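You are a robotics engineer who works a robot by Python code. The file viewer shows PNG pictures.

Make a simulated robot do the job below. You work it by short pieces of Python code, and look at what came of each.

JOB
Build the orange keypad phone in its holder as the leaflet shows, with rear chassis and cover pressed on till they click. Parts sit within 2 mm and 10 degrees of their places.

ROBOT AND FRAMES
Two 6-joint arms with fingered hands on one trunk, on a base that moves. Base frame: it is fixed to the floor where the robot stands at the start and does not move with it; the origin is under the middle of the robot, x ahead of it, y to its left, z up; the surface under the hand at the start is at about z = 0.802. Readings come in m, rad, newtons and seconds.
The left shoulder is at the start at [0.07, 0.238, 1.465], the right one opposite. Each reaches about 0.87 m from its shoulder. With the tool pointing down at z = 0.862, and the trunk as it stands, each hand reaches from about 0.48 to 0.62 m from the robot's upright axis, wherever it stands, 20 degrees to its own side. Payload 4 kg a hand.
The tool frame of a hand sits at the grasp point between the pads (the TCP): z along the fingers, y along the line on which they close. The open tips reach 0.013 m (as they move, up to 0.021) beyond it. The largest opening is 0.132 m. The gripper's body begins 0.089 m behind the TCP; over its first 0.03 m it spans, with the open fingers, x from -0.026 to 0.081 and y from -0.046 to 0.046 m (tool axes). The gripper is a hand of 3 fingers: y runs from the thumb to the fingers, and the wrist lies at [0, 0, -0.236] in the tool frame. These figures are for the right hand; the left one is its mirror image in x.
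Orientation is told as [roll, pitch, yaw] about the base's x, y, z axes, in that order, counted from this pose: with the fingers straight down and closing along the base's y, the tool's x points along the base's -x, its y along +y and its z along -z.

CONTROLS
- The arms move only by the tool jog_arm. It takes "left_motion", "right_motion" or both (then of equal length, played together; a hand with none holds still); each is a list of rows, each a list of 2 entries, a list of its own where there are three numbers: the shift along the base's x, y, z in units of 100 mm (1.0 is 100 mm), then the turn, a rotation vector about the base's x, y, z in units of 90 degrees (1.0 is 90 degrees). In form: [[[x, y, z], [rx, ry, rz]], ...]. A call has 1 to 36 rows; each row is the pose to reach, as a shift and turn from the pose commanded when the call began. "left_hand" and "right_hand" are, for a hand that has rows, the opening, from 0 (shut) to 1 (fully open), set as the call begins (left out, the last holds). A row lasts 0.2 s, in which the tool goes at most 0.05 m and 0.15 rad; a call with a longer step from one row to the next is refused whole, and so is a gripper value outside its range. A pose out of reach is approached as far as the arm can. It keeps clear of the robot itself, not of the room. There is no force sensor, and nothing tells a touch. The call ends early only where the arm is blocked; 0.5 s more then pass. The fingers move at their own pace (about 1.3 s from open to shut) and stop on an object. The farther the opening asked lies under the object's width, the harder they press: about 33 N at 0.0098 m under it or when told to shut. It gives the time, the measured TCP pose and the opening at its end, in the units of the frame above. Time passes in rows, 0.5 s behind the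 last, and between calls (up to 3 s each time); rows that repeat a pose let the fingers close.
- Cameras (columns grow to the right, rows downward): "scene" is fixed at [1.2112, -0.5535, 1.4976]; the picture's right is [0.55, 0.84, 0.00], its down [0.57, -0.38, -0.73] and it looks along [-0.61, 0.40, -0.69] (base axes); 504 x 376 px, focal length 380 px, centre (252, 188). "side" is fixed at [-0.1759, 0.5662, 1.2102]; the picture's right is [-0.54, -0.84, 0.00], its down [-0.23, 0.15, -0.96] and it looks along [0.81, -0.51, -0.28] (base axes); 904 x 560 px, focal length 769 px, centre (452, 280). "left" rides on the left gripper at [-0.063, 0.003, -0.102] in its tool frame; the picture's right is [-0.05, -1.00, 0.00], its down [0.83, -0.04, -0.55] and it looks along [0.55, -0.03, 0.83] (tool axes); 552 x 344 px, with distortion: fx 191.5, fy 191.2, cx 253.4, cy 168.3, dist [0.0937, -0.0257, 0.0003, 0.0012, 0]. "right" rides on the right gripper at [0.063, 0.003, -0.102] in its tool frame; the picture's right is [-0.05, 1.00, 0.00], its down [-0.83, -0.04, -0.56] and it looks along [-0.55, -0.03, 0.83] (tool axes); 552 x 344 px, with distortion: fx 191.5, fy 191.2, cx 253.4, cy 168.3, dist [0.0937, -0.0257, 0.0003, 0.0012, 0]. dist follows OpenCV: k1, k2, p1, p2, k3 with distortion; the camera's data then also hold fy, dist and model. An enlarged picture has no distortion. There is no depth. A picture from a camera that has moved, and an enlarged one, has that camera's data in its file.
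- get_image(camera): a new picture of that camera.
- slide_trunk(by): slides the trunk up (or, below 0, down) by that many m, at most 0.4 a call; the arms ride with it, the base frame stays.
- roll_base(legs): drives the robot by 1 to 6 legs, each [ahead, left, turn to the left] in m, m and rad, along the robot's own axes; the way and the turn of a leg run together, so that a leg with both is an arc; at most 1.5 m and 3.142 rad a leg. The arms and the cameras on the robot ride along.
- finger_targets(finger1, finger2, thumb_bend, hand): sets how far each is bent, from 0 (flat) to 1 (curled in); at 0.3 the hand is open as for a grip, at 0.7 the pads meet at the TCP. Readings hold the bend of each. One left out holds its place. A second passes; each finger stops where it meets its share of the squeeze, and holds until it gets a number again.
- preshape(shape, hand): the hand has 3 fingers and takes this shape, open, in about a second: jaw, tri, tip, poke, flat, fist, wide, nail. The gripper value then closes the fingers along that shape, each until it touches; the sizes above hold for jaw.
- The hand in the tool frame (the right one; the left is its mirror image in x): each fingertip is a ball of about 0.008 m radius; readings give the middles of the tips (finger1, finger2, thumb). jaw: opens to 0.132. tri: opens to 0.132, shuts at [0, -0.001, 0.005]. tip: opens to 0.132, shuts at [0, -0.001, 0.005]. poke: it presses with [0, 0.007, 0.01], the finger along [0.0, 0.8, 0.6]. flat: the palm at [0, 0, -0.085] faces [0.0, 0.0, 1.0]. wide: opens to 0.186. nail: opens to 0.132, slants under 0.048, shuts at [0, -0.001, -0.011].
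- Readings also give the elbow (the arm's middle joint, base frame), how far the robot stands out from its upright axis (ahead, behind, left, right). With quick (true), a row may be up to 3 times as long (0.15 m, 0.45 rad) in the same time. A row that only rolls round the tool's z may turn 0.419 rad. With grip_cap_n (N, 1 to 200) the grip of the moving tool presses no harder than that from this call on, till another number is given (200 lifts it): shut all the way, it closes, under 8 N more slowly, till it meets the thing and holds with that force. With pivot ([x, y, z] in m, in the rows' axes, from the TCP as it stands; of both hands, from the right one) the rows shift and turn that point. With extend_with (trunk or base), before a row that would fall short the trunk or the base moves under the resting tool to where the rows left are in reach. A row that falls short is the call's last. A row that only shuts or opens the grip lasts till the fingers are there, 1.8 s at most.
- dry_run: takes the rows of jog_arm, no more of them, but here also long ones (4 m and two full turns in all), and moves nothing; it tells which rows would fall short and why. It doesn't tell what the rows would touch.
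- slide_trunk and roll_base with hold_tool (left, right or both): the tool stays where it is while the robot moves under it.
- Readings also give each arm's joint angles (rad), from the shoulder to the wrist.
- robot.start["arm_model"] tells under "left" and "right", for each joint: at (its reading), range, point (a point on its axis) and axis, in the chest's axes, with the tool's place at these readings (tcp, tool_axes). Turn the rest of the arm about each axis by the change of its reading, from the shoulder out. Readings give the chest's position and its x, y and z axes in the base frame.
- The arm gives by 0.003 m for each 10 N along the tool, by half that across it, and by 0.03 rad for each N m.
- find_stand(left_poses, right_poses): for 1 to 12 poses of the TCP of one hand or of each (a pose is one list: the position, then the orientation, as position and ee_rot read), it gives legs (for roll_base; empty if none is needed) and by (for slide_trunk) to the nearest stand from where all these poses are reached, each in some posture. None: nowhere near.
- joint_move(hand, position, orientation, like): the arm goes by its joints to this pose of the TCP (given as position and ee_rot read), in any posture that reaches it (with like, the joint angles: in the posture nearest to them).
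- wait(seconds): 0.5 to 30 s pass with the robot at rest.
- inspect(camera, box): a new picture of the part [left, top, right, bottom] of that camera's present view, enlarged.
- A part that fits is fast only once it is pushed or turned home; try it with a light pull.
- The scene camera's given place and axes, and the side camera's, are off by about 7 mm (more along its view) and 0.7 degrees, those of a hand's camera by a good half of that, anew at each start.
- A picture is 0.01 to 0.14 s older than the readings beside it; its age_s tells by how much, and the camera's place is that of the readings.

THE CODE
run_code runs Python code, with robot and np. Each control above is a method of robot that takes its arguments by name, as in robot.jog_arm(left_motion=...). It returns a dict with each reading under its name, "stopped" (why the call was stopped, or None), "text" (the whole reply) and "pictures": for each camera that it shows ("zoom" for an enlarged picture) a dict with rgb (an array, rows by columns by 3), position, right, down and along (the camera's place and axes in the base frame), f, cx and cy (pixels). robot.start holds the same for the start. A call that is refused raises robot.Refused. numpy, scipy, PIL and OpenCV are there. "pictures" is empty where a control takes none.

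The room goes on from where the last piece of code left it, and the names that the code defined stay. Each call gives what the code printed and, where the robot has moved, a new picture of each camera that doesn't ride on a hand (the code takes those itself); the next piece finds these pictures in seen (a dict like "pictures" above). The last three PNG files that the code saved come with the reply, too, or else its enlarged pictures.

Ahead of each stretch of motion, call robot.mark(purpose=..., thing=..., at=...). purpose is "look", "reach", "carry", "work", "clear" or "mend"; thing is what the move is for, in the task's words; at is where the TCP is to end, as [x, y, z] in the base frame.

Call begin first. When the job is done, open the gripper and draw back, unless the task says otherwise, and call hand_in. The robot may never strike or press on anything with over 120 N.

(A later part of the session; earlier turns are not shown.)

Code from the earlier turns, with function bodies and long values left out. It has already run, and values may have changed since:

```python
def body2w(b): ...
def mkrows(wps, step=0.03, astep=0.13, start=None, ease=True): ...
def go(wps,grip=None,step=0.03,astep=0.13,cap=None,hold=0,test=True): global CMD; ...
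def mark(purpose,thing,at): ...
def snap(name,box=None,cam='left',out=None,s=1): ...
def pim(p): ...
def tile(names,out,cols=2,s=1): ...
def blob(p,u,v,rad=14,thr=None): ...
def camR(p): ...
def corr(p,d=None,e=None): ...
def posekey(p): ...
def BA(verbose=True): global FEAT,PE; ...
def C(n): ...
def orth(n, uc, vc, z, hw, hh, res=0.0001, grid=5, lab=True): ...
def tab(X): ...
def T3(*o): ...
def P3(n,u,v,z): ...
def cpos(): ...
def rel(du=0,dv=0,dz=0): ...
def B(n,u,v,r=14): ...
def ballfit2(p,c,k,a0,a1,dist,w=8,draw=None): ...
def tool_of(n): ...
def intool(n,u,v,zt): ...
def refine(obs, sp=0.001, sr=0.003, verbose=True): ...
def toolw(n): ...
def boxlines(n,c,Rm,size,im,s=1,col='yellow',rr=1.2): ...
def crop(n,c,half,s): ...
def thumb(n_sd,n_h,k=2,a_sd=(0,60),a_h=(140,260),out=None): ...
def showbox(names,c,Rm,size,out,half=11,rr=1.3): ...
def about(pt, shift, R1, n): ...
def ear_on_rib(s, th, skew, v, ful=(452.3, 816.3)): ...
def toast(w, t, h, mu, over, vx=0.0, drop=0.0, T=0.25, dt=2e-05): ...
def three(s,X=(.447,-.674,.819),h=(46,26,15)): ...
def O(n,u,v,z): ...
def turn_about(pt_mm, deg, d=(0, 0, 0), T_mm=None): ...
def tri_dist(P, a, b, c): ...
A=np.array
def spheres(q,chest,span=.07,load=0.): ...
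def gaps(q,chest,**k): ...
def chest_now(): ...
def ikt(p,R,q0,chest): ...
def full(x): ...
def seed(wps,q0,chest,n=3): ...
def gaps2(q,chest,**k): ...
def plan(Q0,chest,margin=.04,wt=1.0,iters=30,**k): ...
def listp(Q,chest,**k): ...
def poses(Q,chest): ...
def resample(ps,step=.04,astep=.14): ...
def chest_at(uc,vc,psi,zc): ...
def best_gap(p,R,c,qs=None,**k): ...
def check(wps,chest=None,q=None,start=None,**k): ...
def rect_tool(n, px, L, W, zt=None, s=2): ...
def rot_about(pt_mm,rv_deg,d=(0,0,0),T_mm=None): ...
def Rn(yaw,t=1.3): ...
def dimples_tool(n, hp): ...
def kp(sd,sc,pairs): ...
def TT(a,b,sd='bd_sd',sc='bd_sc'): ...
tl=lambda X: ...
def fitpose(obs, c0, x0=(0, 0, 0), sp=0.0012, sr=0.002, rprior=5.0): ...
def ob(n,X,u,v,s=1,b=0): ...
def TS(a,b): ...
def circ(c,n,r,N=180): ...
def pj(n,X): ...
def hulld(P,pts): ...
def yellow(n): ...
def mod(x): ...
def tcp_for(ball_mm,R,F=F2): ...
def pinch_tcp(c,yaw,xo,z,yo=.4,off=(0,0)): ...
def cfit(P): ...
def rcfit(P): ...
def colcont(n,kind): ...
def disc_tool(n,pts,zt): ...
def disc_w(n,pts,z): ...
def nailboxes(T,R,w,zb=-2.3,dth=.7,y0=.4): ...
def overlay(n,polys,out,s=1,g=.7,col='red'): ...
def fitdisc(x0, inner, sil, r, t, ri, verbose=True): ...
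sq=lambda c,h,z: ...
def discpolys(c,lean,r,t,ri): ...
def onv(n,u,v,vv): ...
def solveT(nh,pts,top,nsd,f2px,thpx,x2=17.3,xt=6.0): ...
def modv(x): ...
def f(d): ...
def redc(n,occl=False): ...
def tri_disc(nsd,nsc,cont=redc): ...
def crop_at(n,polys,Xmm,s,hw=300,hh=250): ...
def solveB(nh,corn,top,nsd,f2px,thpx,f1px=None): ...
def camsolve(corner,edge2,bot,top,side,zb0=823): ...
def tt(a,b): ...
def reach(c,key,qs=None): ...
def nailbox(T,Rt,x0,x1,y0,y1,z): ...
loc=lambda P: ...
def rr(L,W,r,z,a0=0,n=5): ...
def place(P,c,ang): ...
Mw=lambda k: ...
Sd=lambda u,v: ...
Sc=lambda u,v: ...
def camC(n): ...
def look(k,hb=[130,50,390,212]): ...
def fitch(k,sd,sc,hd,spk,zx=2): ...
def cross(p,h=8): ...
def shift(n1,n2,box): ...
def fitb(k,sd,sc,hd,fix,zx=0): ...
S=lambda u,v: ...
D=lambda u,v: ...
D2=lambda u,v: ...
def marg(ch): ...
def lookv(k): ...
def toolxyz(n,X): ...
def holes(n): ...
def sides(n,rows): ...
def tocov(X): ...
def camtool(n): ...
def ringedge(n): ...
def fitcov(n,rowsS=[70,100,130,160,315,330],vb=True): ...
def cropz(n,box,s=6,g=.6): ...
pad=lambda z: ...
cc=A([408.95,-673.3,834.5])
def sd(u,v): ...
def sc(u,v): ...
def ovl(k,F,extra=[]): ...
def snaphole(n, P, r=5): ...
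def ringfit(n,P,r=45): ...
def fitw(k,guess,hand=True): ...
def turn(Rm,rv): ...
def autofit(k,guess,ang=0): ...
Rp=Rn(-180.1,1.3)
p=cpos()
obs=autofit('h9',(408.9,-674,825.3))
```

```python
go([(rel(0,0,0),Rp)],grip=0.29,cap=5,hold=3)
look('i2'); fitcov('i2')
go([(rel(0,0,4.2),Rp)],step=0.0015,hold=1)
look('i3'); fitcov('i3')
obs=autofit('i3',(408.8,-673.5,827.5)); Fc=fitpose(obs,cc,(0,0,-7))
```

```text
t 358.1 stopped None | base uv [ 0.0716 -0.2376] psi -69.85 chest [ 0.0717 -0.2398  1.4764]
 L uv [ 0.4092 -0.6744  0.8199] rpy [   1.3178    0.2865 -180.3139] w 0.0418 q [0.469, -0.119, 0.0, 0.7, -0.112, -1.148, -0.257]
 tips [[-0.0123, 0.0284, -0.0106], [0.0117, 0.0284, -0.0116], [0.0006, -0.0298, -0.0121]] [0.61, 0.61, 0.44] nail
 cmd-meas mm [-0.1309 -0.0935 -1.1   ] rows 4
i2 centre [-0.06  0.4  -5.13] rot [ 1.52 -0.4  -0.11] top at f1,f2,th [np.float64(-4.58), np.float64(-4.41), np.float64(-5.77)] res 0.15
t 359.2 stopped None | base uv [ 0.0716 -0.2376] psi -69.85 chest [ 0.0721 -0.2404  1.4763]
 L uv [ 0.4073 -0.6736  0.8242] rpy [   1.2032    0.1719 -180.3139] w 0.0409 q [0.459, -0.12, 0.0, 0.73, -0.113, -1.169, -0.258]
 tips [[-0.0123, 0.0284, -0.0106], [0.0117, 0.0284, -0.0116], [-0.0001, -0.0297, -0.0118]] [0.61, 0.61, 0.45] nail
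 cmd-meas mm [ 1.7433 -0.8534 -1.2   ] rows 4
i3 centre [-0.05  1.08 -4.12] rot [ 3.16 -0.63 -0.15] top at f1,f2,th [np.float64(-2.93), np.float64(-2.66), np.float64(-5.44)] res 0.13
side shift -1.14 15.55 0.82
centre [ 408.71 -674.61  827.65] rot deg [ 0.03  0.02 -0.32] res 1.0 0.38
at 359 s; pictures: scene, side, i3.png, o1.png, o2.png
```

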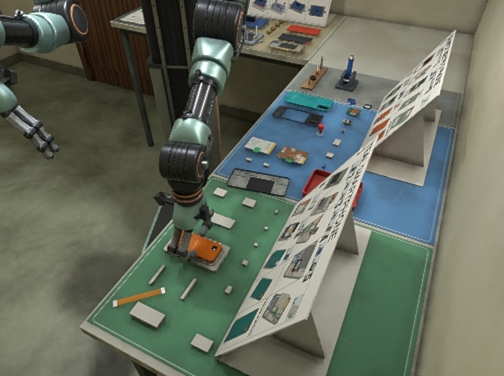

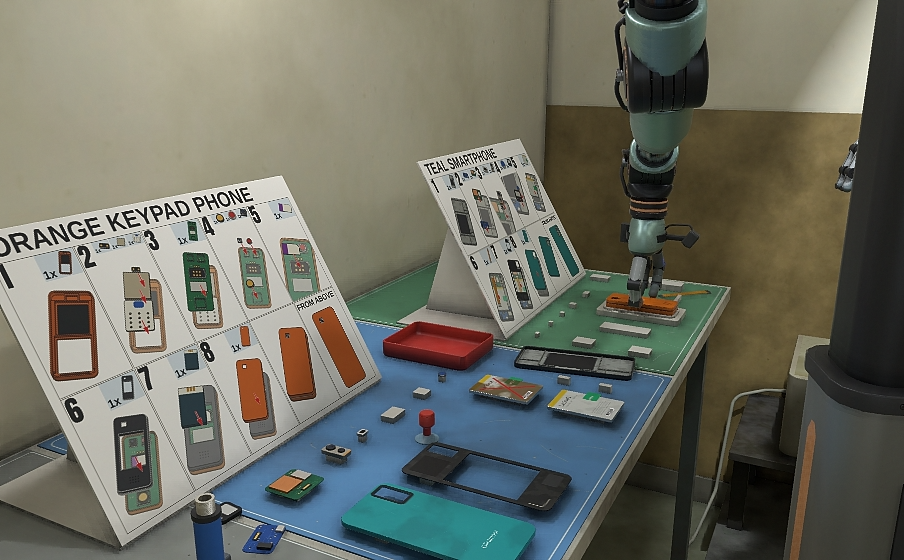

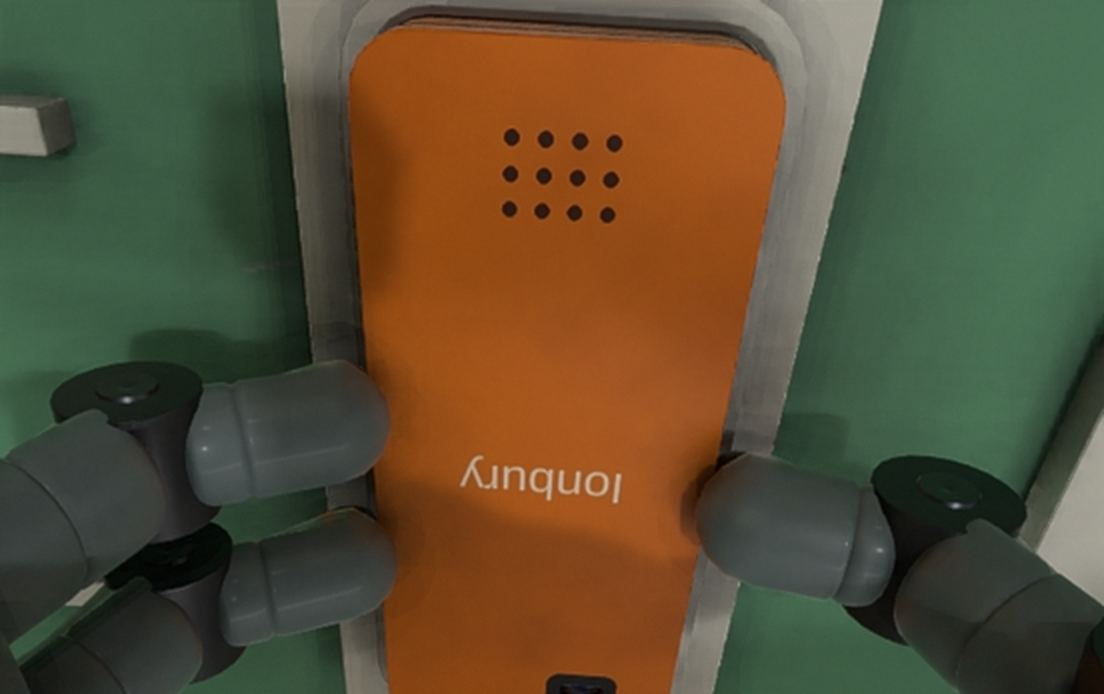

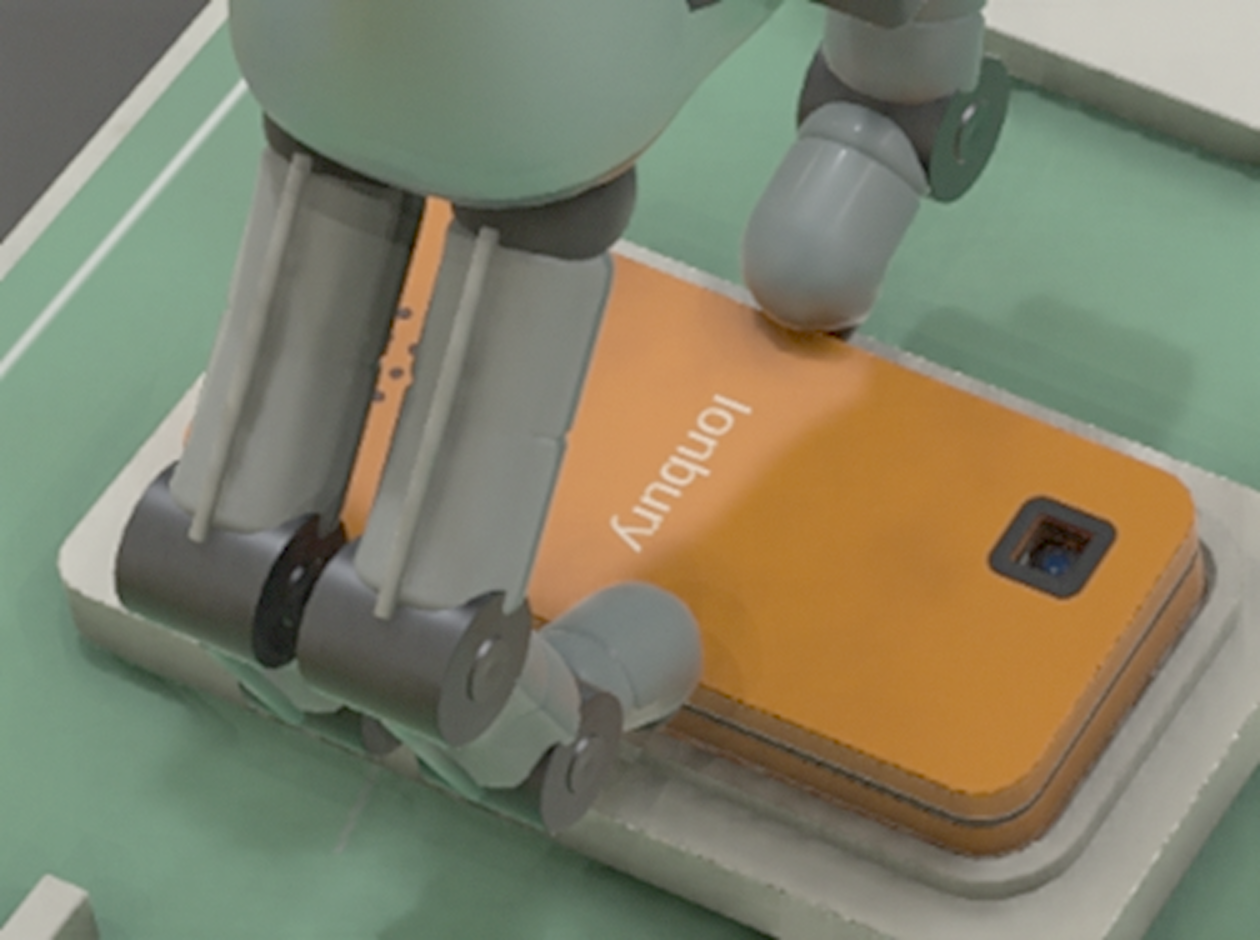

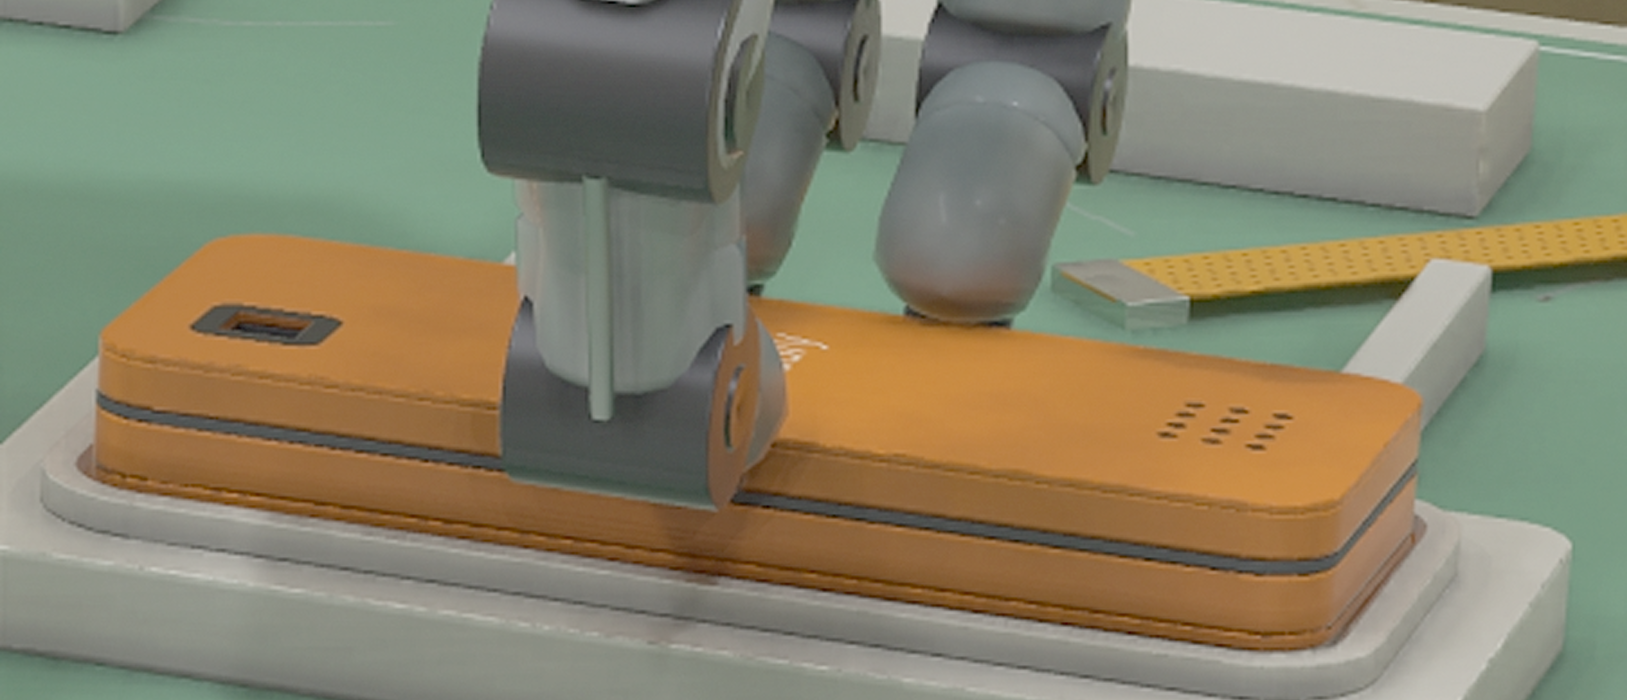

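```python
go([(rel(0.1,-0.3,-2.0),Rp),(rel(0.1,-0.3,-4.1),Rp)],step=0.0012,hold=1)
look('i4'); fitcov('i4')
obs=autofit('i4',(408.8,-673.9,825.5)); Fc=fitpose(obs,cc,(0,0,-9))
```

```text
t 360.2 stopped None | base uv [ 0.0716 -0.2376] psi -69.85 chest [ 0.0707 -0.2396  1.4772]
 L uv [ 0.4074 -0.6741  0.8207] rpy [   1.3751    0.2292 -180.3139] w 0.0409 q [0.469, -0.119, 0.0, 0.702, -0.112, -1.15, -0.258]
 tips [[-0.0125, 0.028, -0.0108], [0.0126, 0.0278, -0.0114], [0.0003, -0.0298, -0.0121]] [0.62, 0.62, 0.44] nail
 cmd-meas mm [ 1.7887 -0.6564 -1.8   ] rows 5
i4 centre [-0.07  0.33 -4.31] rot [ 1.97 -0.37 -0.15] top at f1,f2,th [np.float64(-3.57), np.float64(-3.41), np.float64(-5.14)] res 0.16
side shift -2.17 29.09 0.98
centre [ 408.66 -674.37  825.51] rot deg [ 0.09 -0.1  -0.2 ] res 1.2 0.44
at 360 s; pictures: scene, side, i4.png, o1.png, o2.png
```

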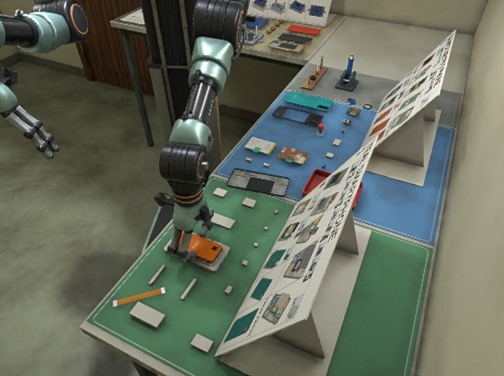

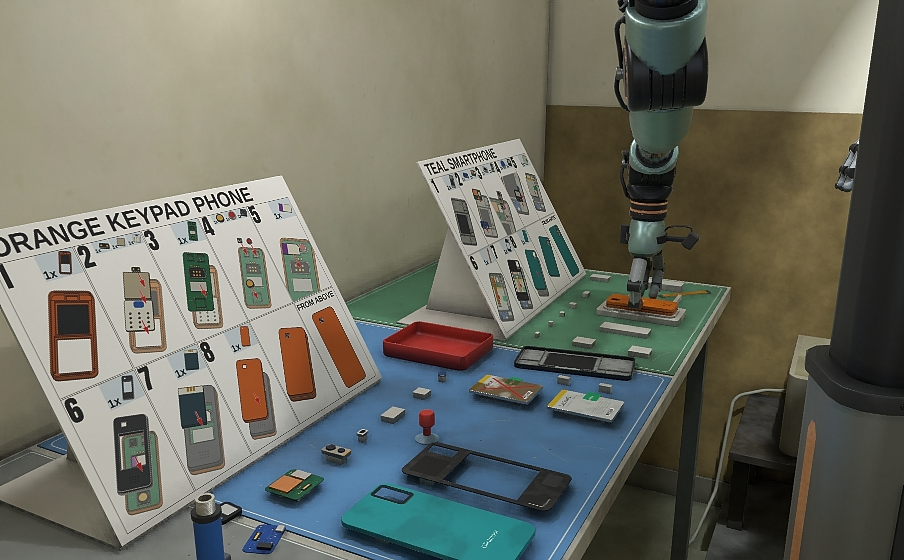

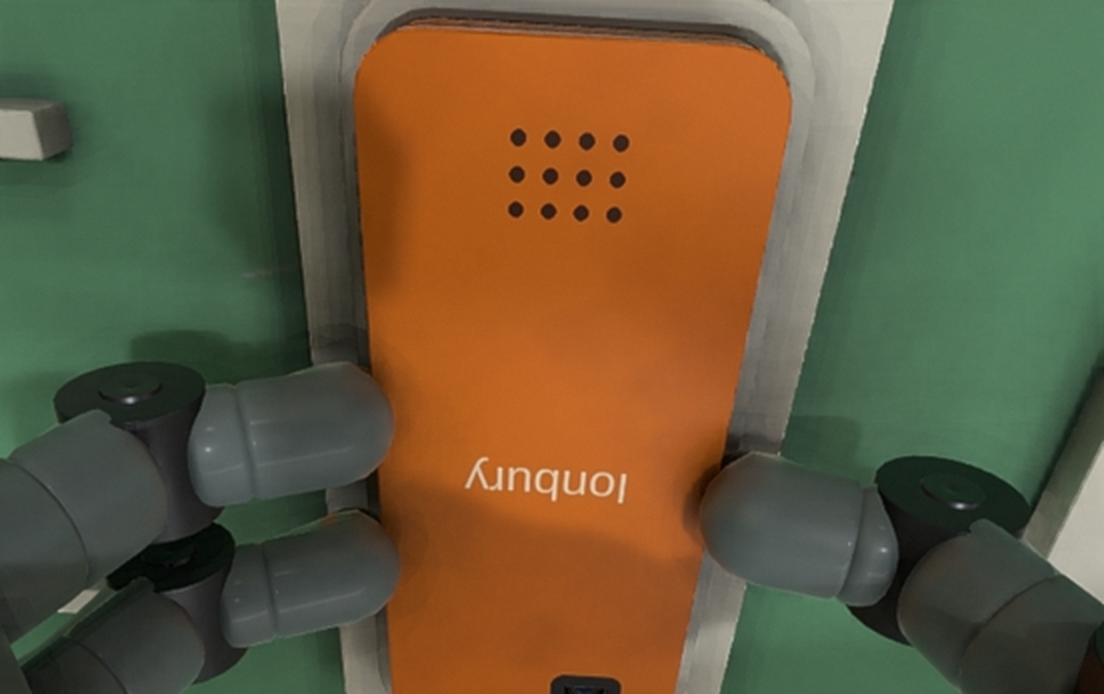

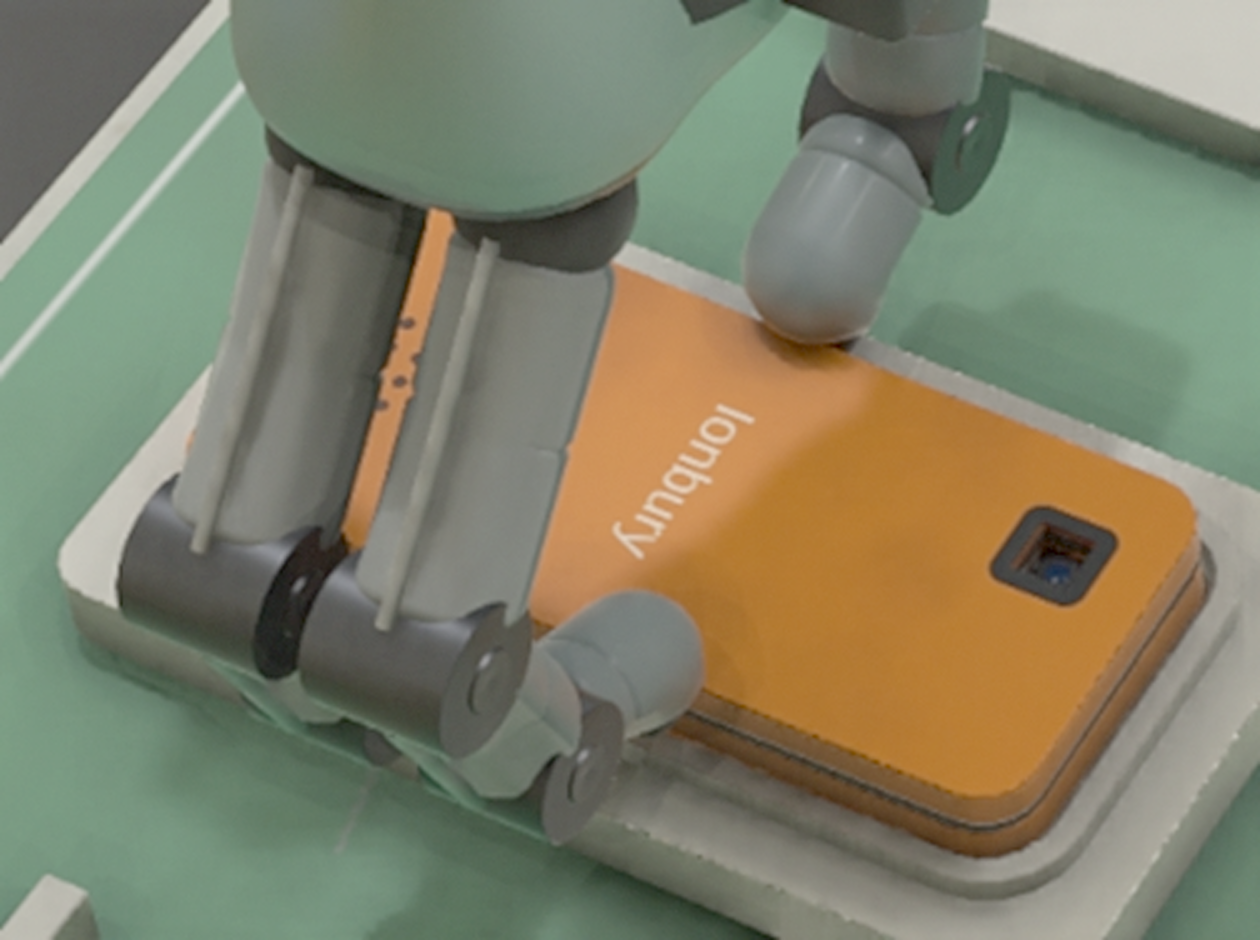

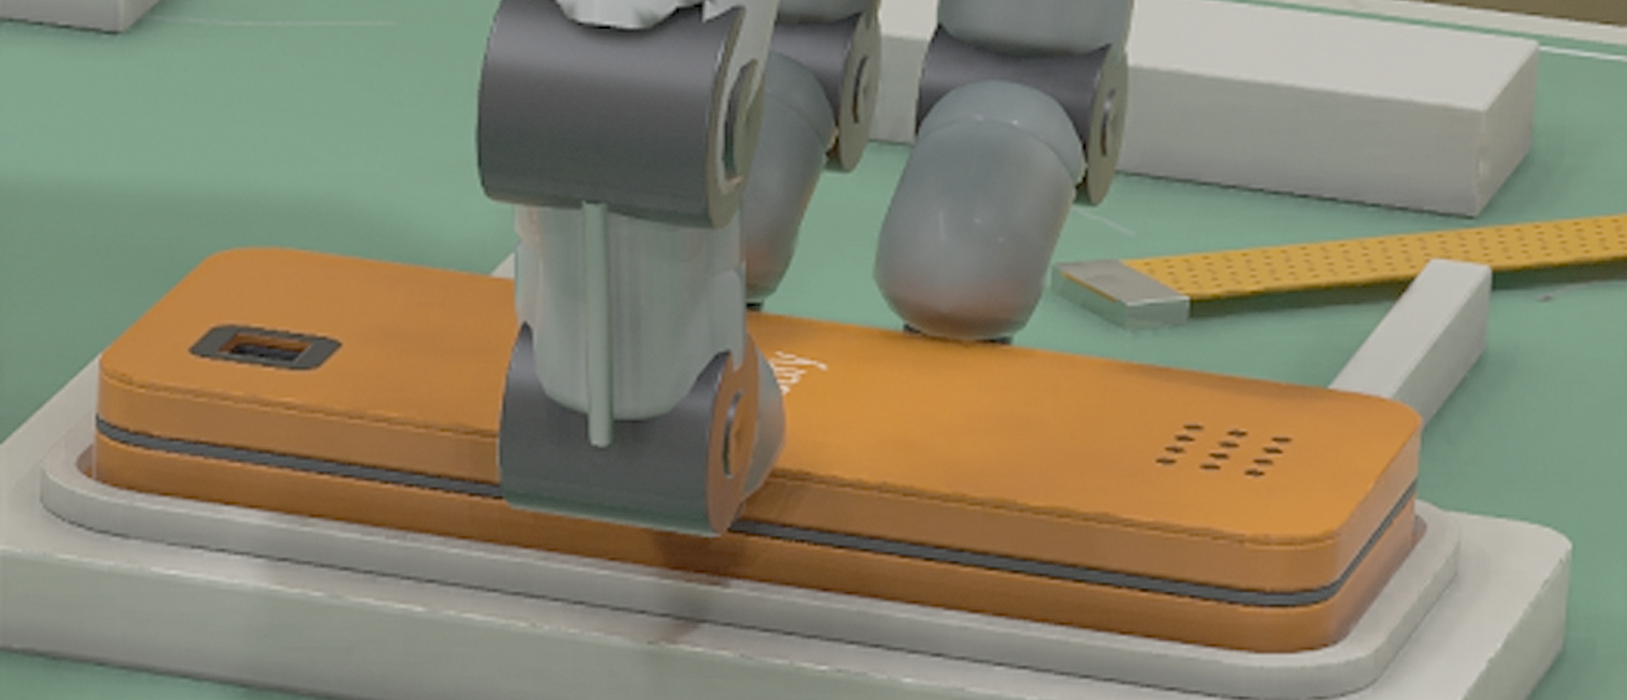

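```python
mark('clear','orange keypad phone',(0.37,-0.60,0.93))
go([(rel(0,0,0),Rp)],grip=0.38,hold=2)
look('i5')
```

```text
t 361.6 stopped None | base uv [ 0.0716 -0.2377] psi -69.85 chest [ 0.0717 -0.2402  1.4754]
 L uv [ 0.4085 -0.6733  0.8186] rpy [   1.2605    0.2292 -180.3712] w 0.0498 q [0.471, -0.119, 0.0, 0.693, -0.112, -1.147, -0.257]
 tips [[-0.0121, 0.0333, -0.0095], [0.0116, 0.0331, -0.0088], [0.0, -0.0344, -0.0112]] [0.58, 0.58, 0.42] nail
 cmd-meas mm [ 0.6966 -1.5208  0.3   ] rows 3
at 362 s; pictures: scene, side, i5.png, o1.png, o2.png
```

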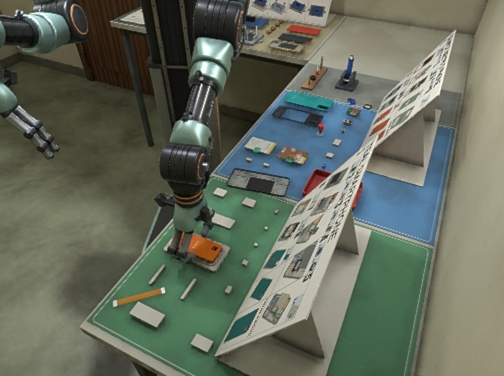

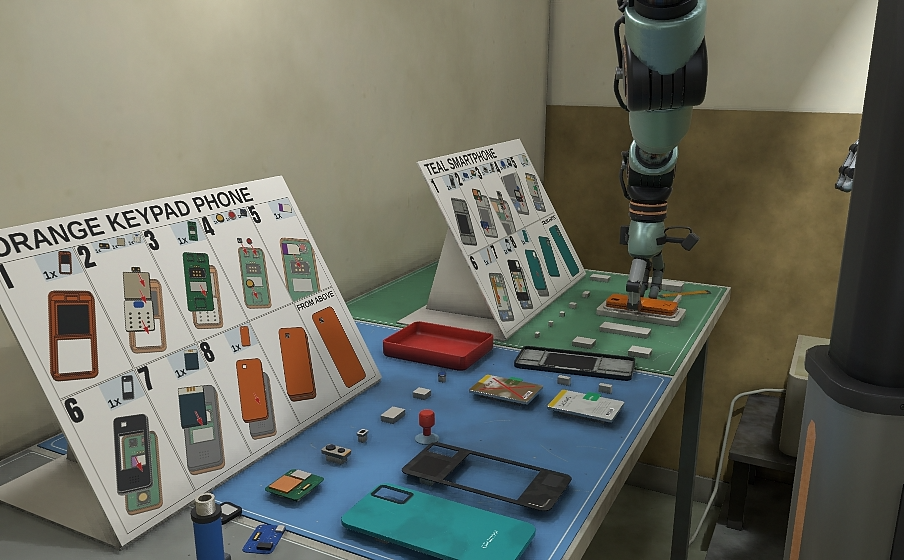

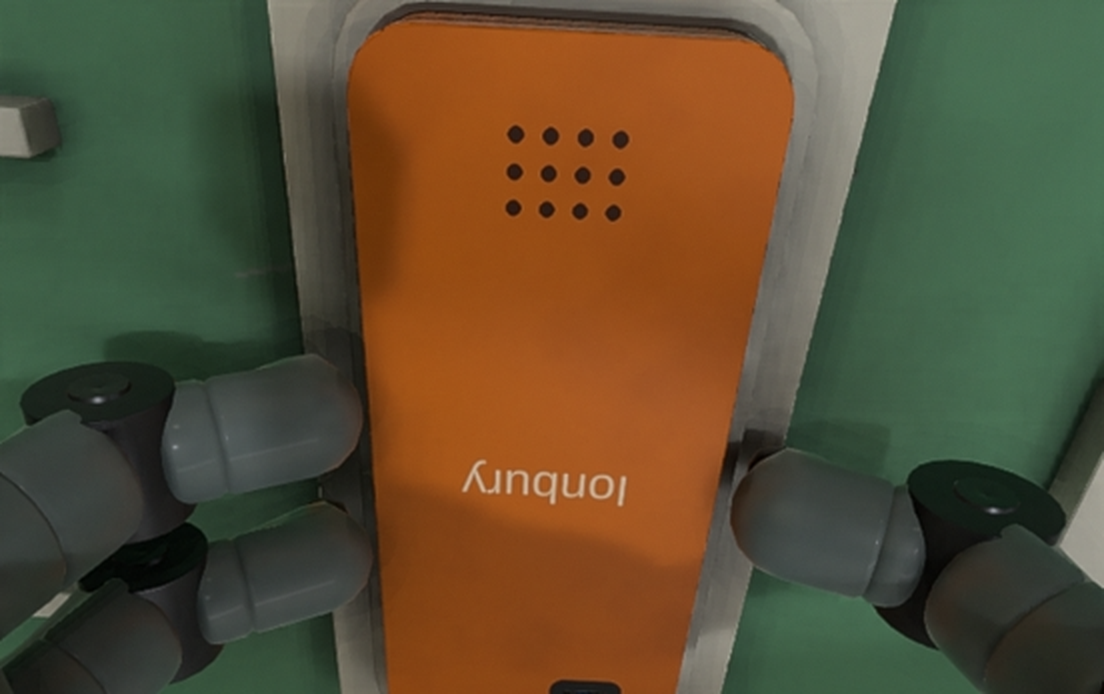

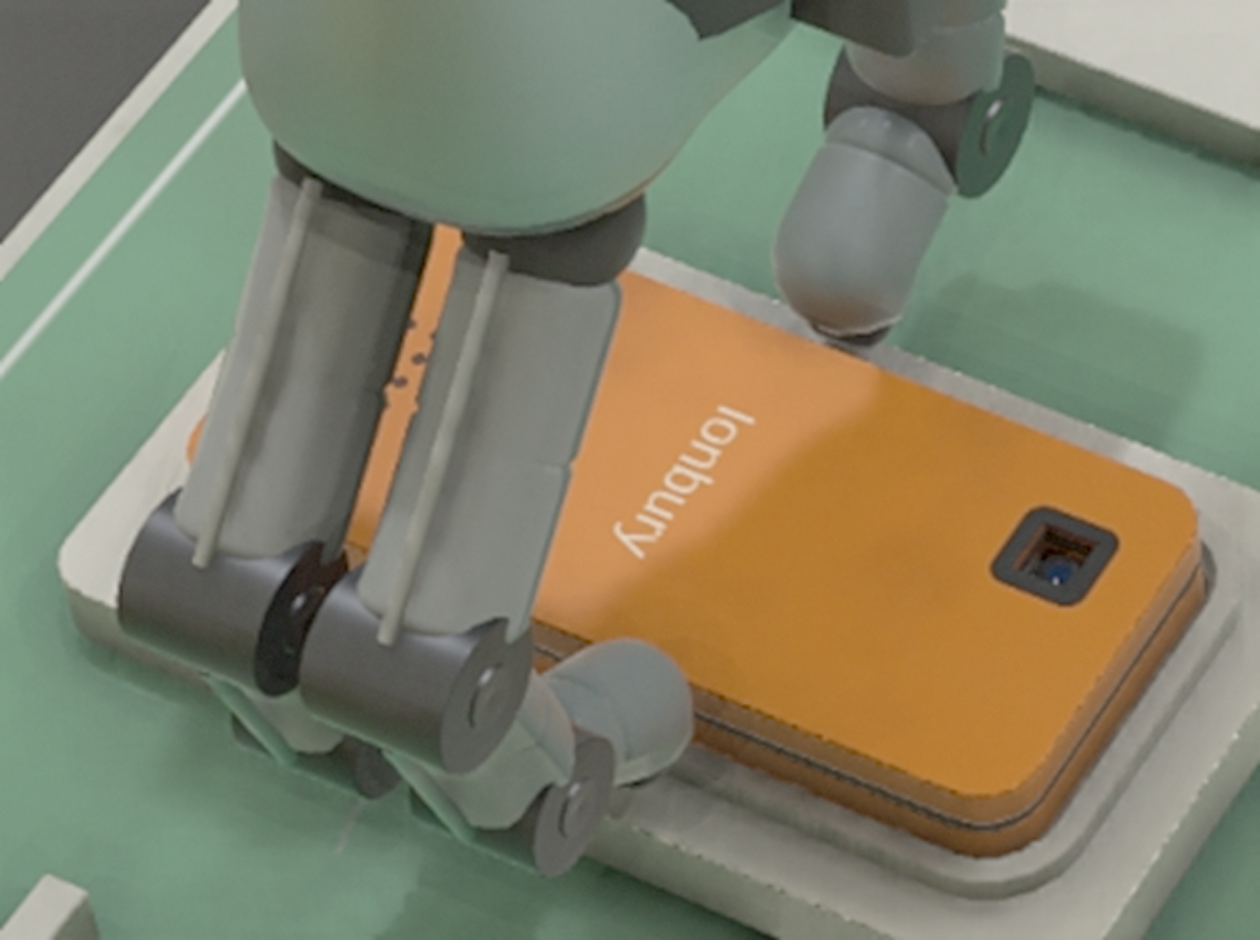

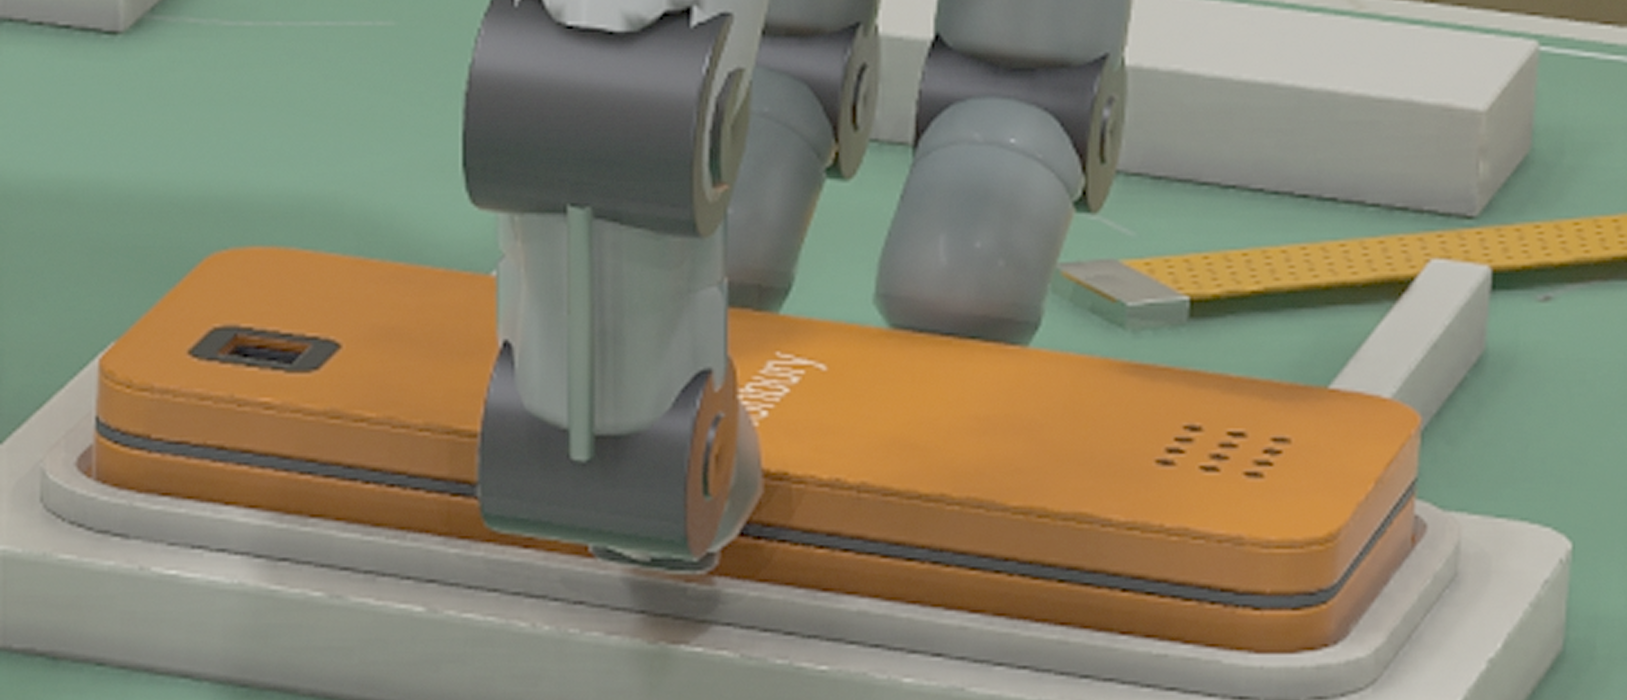

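```python
p=cpos()
print(robot.dry_run(left_motion=mkrows([(rel(0,0,12),Rp),(rel(0,0,45),Rp),(A([0.37,-0.63,0.96]),Rp)],0.03,0.13)[0])['text'])
r=go([(rel(0,0,10),Rp),(rel(0,0,45),Rp)],step=0.018)
if r is not None and not r['stopped']:
    mark('clear','orange keypad phone',(0.37,-0.63,0.96))
    go([(A([0.395,-0.66,0.91]),Rp),(A([0.37,-0.63,0.96]),Rp)],grip=1.0,cap=200,step=0.025,hold=1)
look('j1')
```

```text
left hand would fall short: row 5, 6, 7 (row 5: the arm would meet the robot's body; short by 0.017 m and 0.0 rad; no clear posture reaches the last pose from here; it does with the base -0.1 m ahead and 0.0 to the left; it does with the tool turned by [-0.262, 0.07, 0.0] rad about the base axes; with extend_with the robot looks for a place from which the rows are in reach)
left fingertips at the last pose, as now bent (base frame): [[0.644, -0.388, 0.97], [0.665, -0.376, 0.97], [0.621, -0.325, 0.97]]
t 362.7 stopped None | base uv [ 0.0716 -0.2376] psi -69.85 chest [ 0.0715 -0.24    1.4754]
 L uv [ 0.4077 -0.6724  0.8647] rpy [   1.2605    0.2292 -180.3712] w 0.0498 q [0.379, -0.133, 0.0, 0.99, -0.124, -1.351, -0.281]
 tips [[-0.0121, 0.0333, -0.0095], [0.0116, 0.0331, -0.0088], [0.0, -0.0344, -0.0112]] [0.58, 0.58, 0.42] nail
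 cmd-meas mm [ 1.4398 -2.4251 -0.8   ] rows 3
NOT RUN: left hand would fall short: row 3, 4, 5, 6, 7 (row 3: the arm would meet the robot's body; short by 0.007 m and 0.0 rad; no clear posture reaches the last pose from here; it does with the base -0.1 m ahead and 0.0 to the left; it does with the tool turned by [-0.262, 0.07, 0.0] rad about the base axes; with extend_with the robot looks for a place from which the rows are in reach)
left fingertips at the last pose, as now bent (base frame): [[0.644, -0.388, 0.97], [0.665, -0.376, 0.97], [0.621, -0.325, 0.97]]
at 363 s; pictures: scene, side, j1.png, o1.png, o2.png
```

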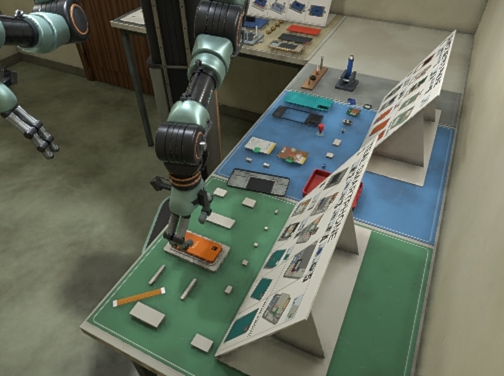

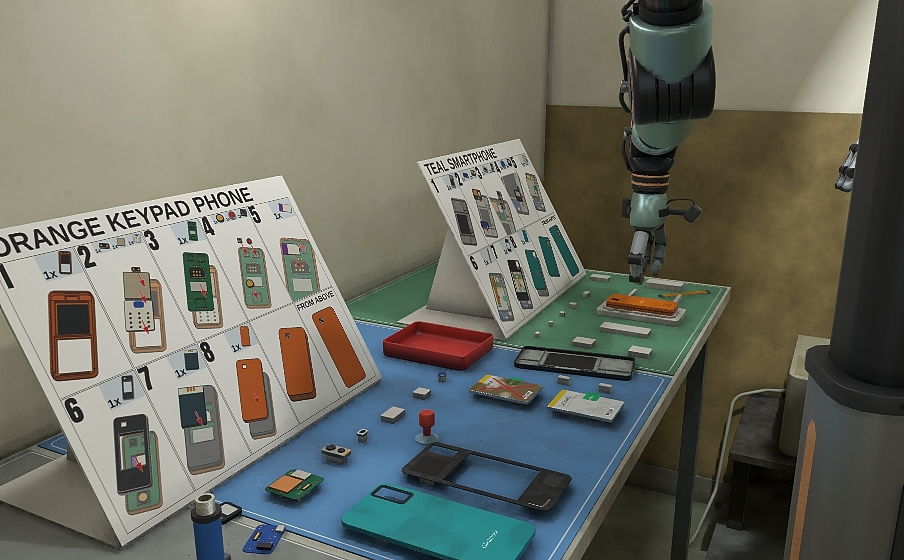

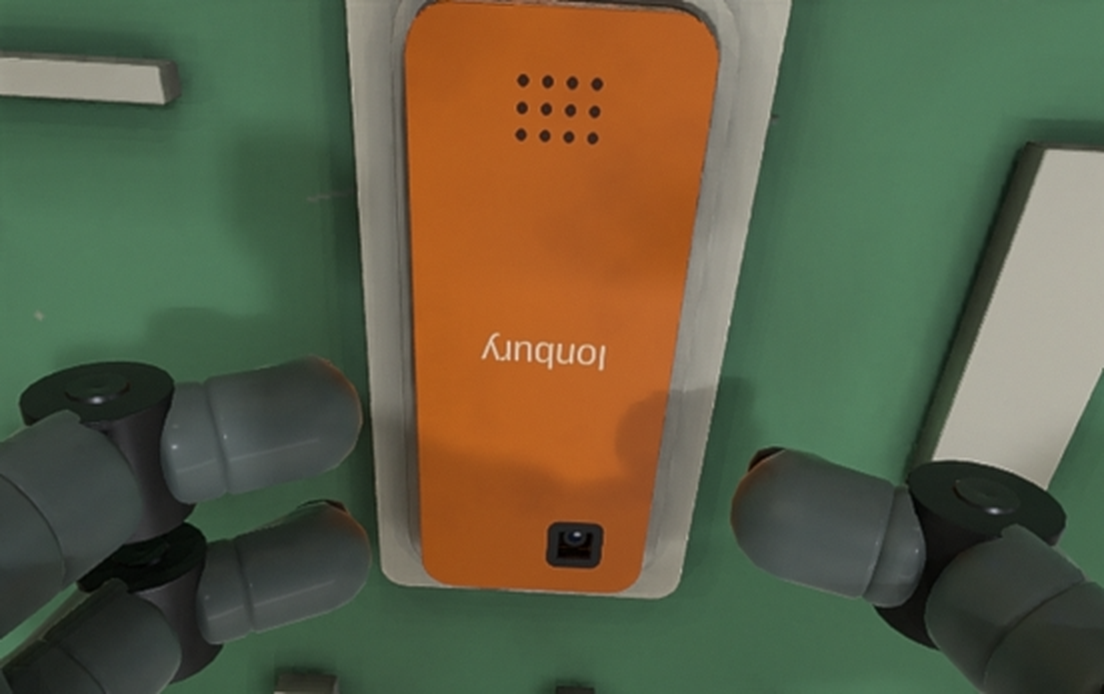

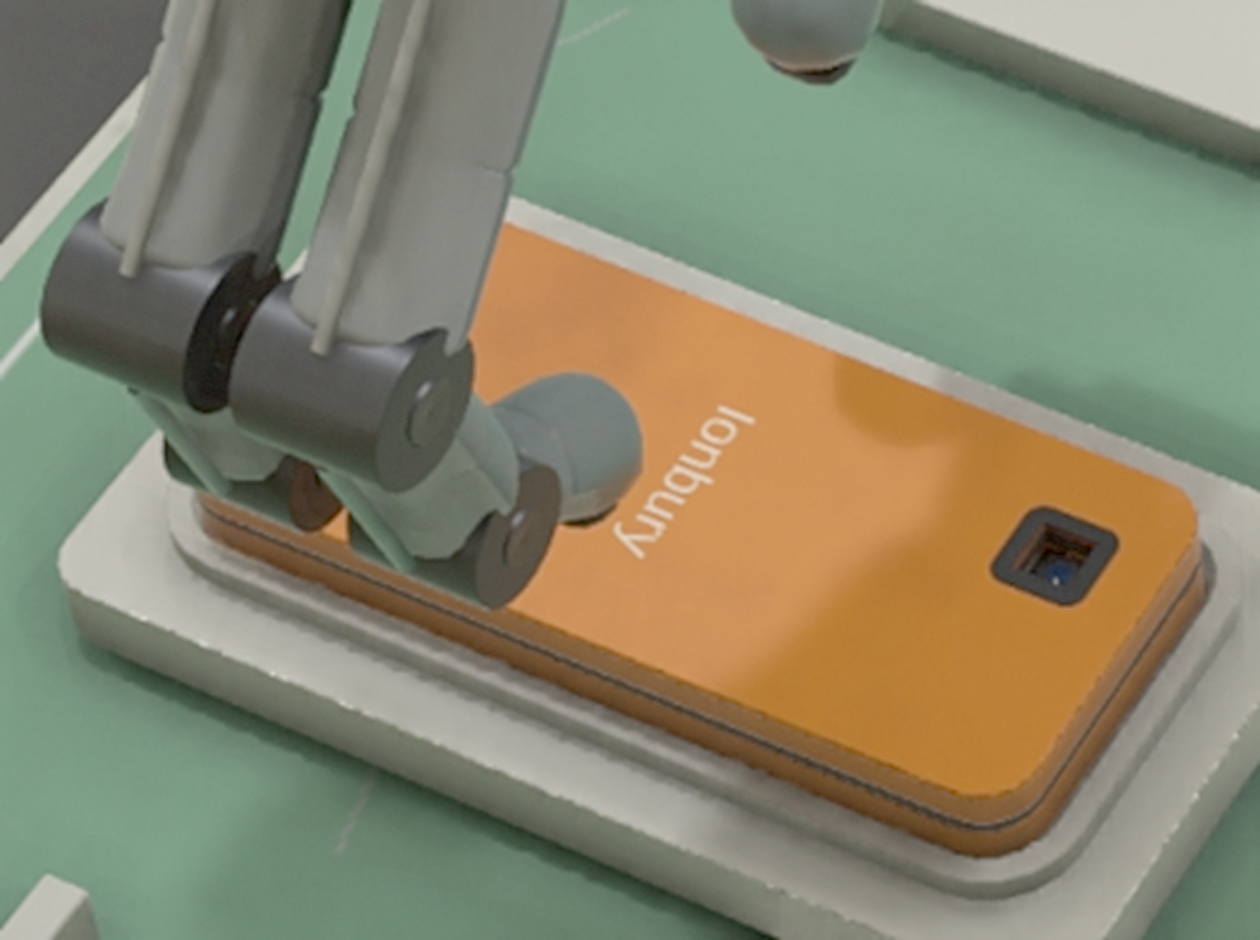

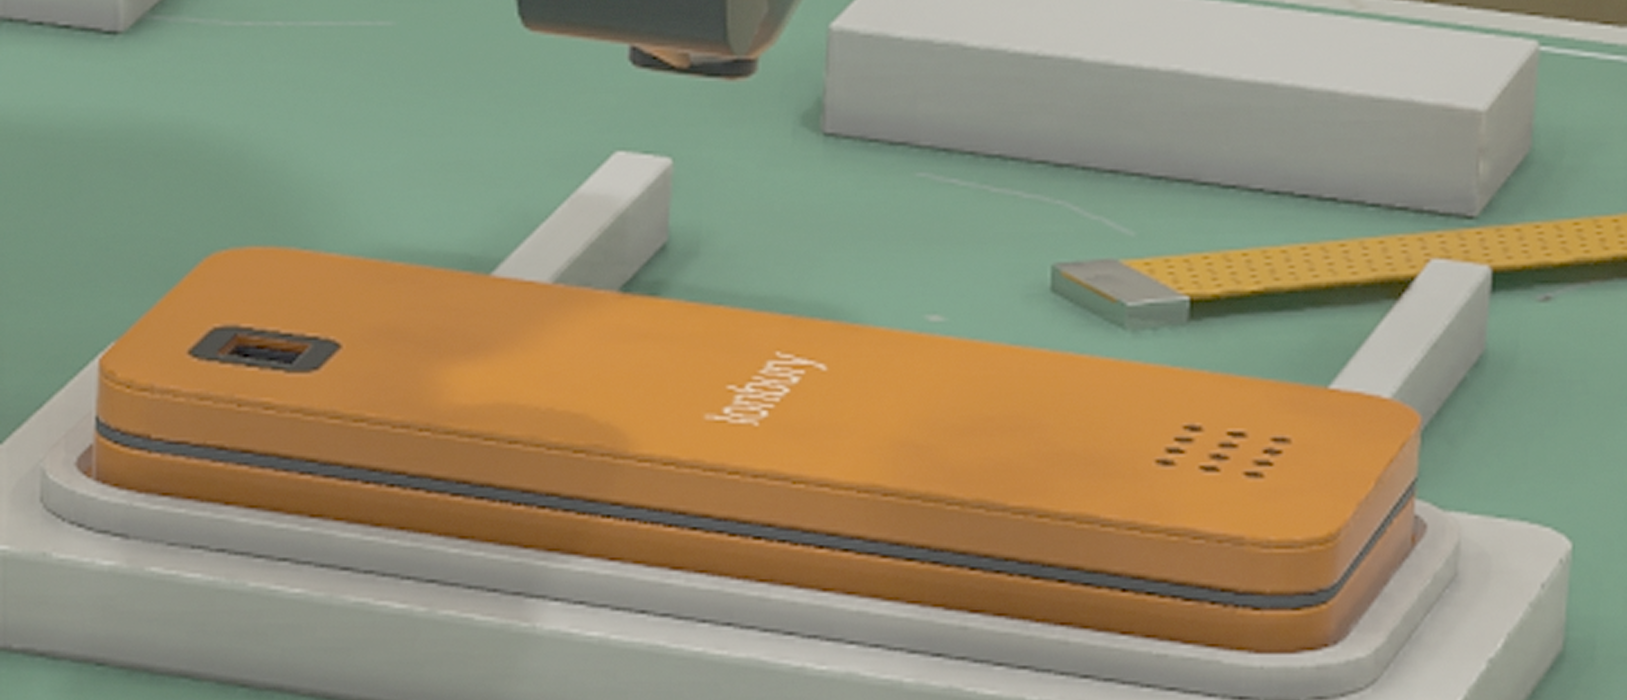

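```python
for tgt,Rm in [((0.41,-0.62,0.95),Rp),((0.41,-0.58,0.95),Rp),((0.40,-0.56,0.95),Rp),((0.41,-0.60,0.93),Rp),((0.41,-0.66,0.95),turn(Rp,[-12,0,0])),((0.40,-0.64,0.96),turn(Rp,[-14,-6,0]))]:
    print(tgt,robot.dry_run(left_motion=mkrows([(A(tgt),Rm)],0.025,0.13)[0])['text'][:230])
```

```text
(0.41, -0.62, 0.95) every row is in reach
left fingertips at the last pose, as now bent (base frame): [[0.673, -0.359, 0.96], [0.694, -0.347, 0.96], [0.65, -0.296, 0.96]]
(0.41, -0.58, 0.95) every row is in reach
left fingertips at the last pose, as now bent (base frame): [[0.653, -0.325, 0.96], [0.674, -0.313, 0.96], [0.63, -0.261, 0.96]]
(0.4, -0.56, 0.95) every row is in reach
left fingertips at the last pose, as now bent (base frame): [[0.634, -0.313, 0.96], [0.655, -0.301, 0.96], [0.611, -0.249, 0.96]]
(0.41, -0.6, 0.93) every row is in reach
left fingertips at the last pose, as now bent (base frame): [[0.663, -0.342, 0.94], [0.684, -0.33, 0.94], [0.64, -0.278, 0.94]]
(0.41, -0.66, 0.95) every row is in reach
left fingertips at the last pose, as now bent (base frame): [[0.692, -0.391, 0.966], [0.713, -0.379, 0.966], [0.67, -0.329, 0.953]]
(0.4, -0.64, 0.96) left hand would fall short: row 3, 4, 5 (row 3: the arm would meet the robot's body; short by 0.011 m and 0.035 rad; no clear posture reaches the last pose from here; it does with the base -0.1 m ahead and 0.0 to the left; it does
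at 363 s; pictures: scene, side
```

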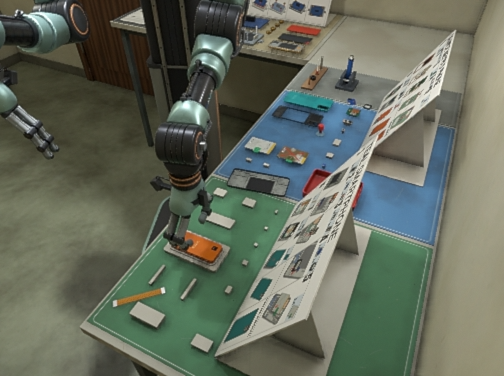

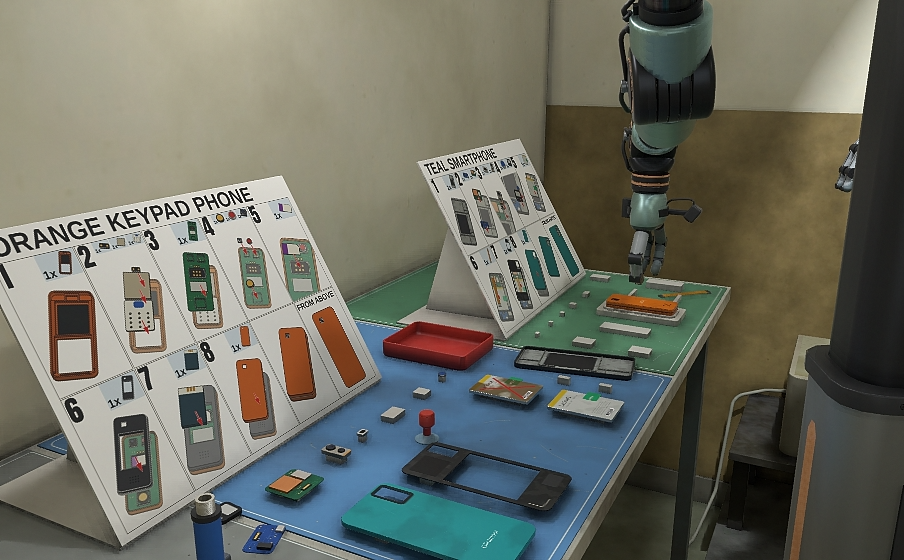

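```python
mark('clear','orange keypad phone',(0.40,-0.56,0.95))
go([(A([0.408,-0.655,0.895]),Rp),(A([0.40,-0.56,0.95]),Rp)],grip=1.0,cap=200,step=0.028)
look('j2')
snap('j2f',None,'left','a.png',2)
obs=autofit('j2',(408.7,-674.3,825.4)); obs=[o for o in obs if o[0]!='j2']; Fc=fitpose(obs,cc,(0,0,-9))
```

```text
t 364.4 stopped None | base uv [ 0.0716 -0.2376] psi -69.85 chest [ 0.0715 -0.2397  1.4754]
 L uv [ 0.3984 -0.5601  0.949 ] rpy [   1.3178    0.1719 -180.3139] w 0.1318 q [-0.024, -0.138, 0.0, 1.784, -0.134, -1.733, -0.384]
 tips [[-0.012, 0.0741, 0.0047], [0.0121, 0.0744, 0.0044], [0.0002, -0.075, 0.0043]] [0.3, 0.3, 0.3] nail
 cmd-meas mm [1.6293 0.0833 1.    ] rows 6
side shift -2.23 29.75 0.94
centre [ 408.54 -673.88  825.5 ] rot deg [ 0.07  0.08 -0.63] res 0.9 0.46
at 364 s; pictures: scene, side, o1.png, o2.png, a.png
```

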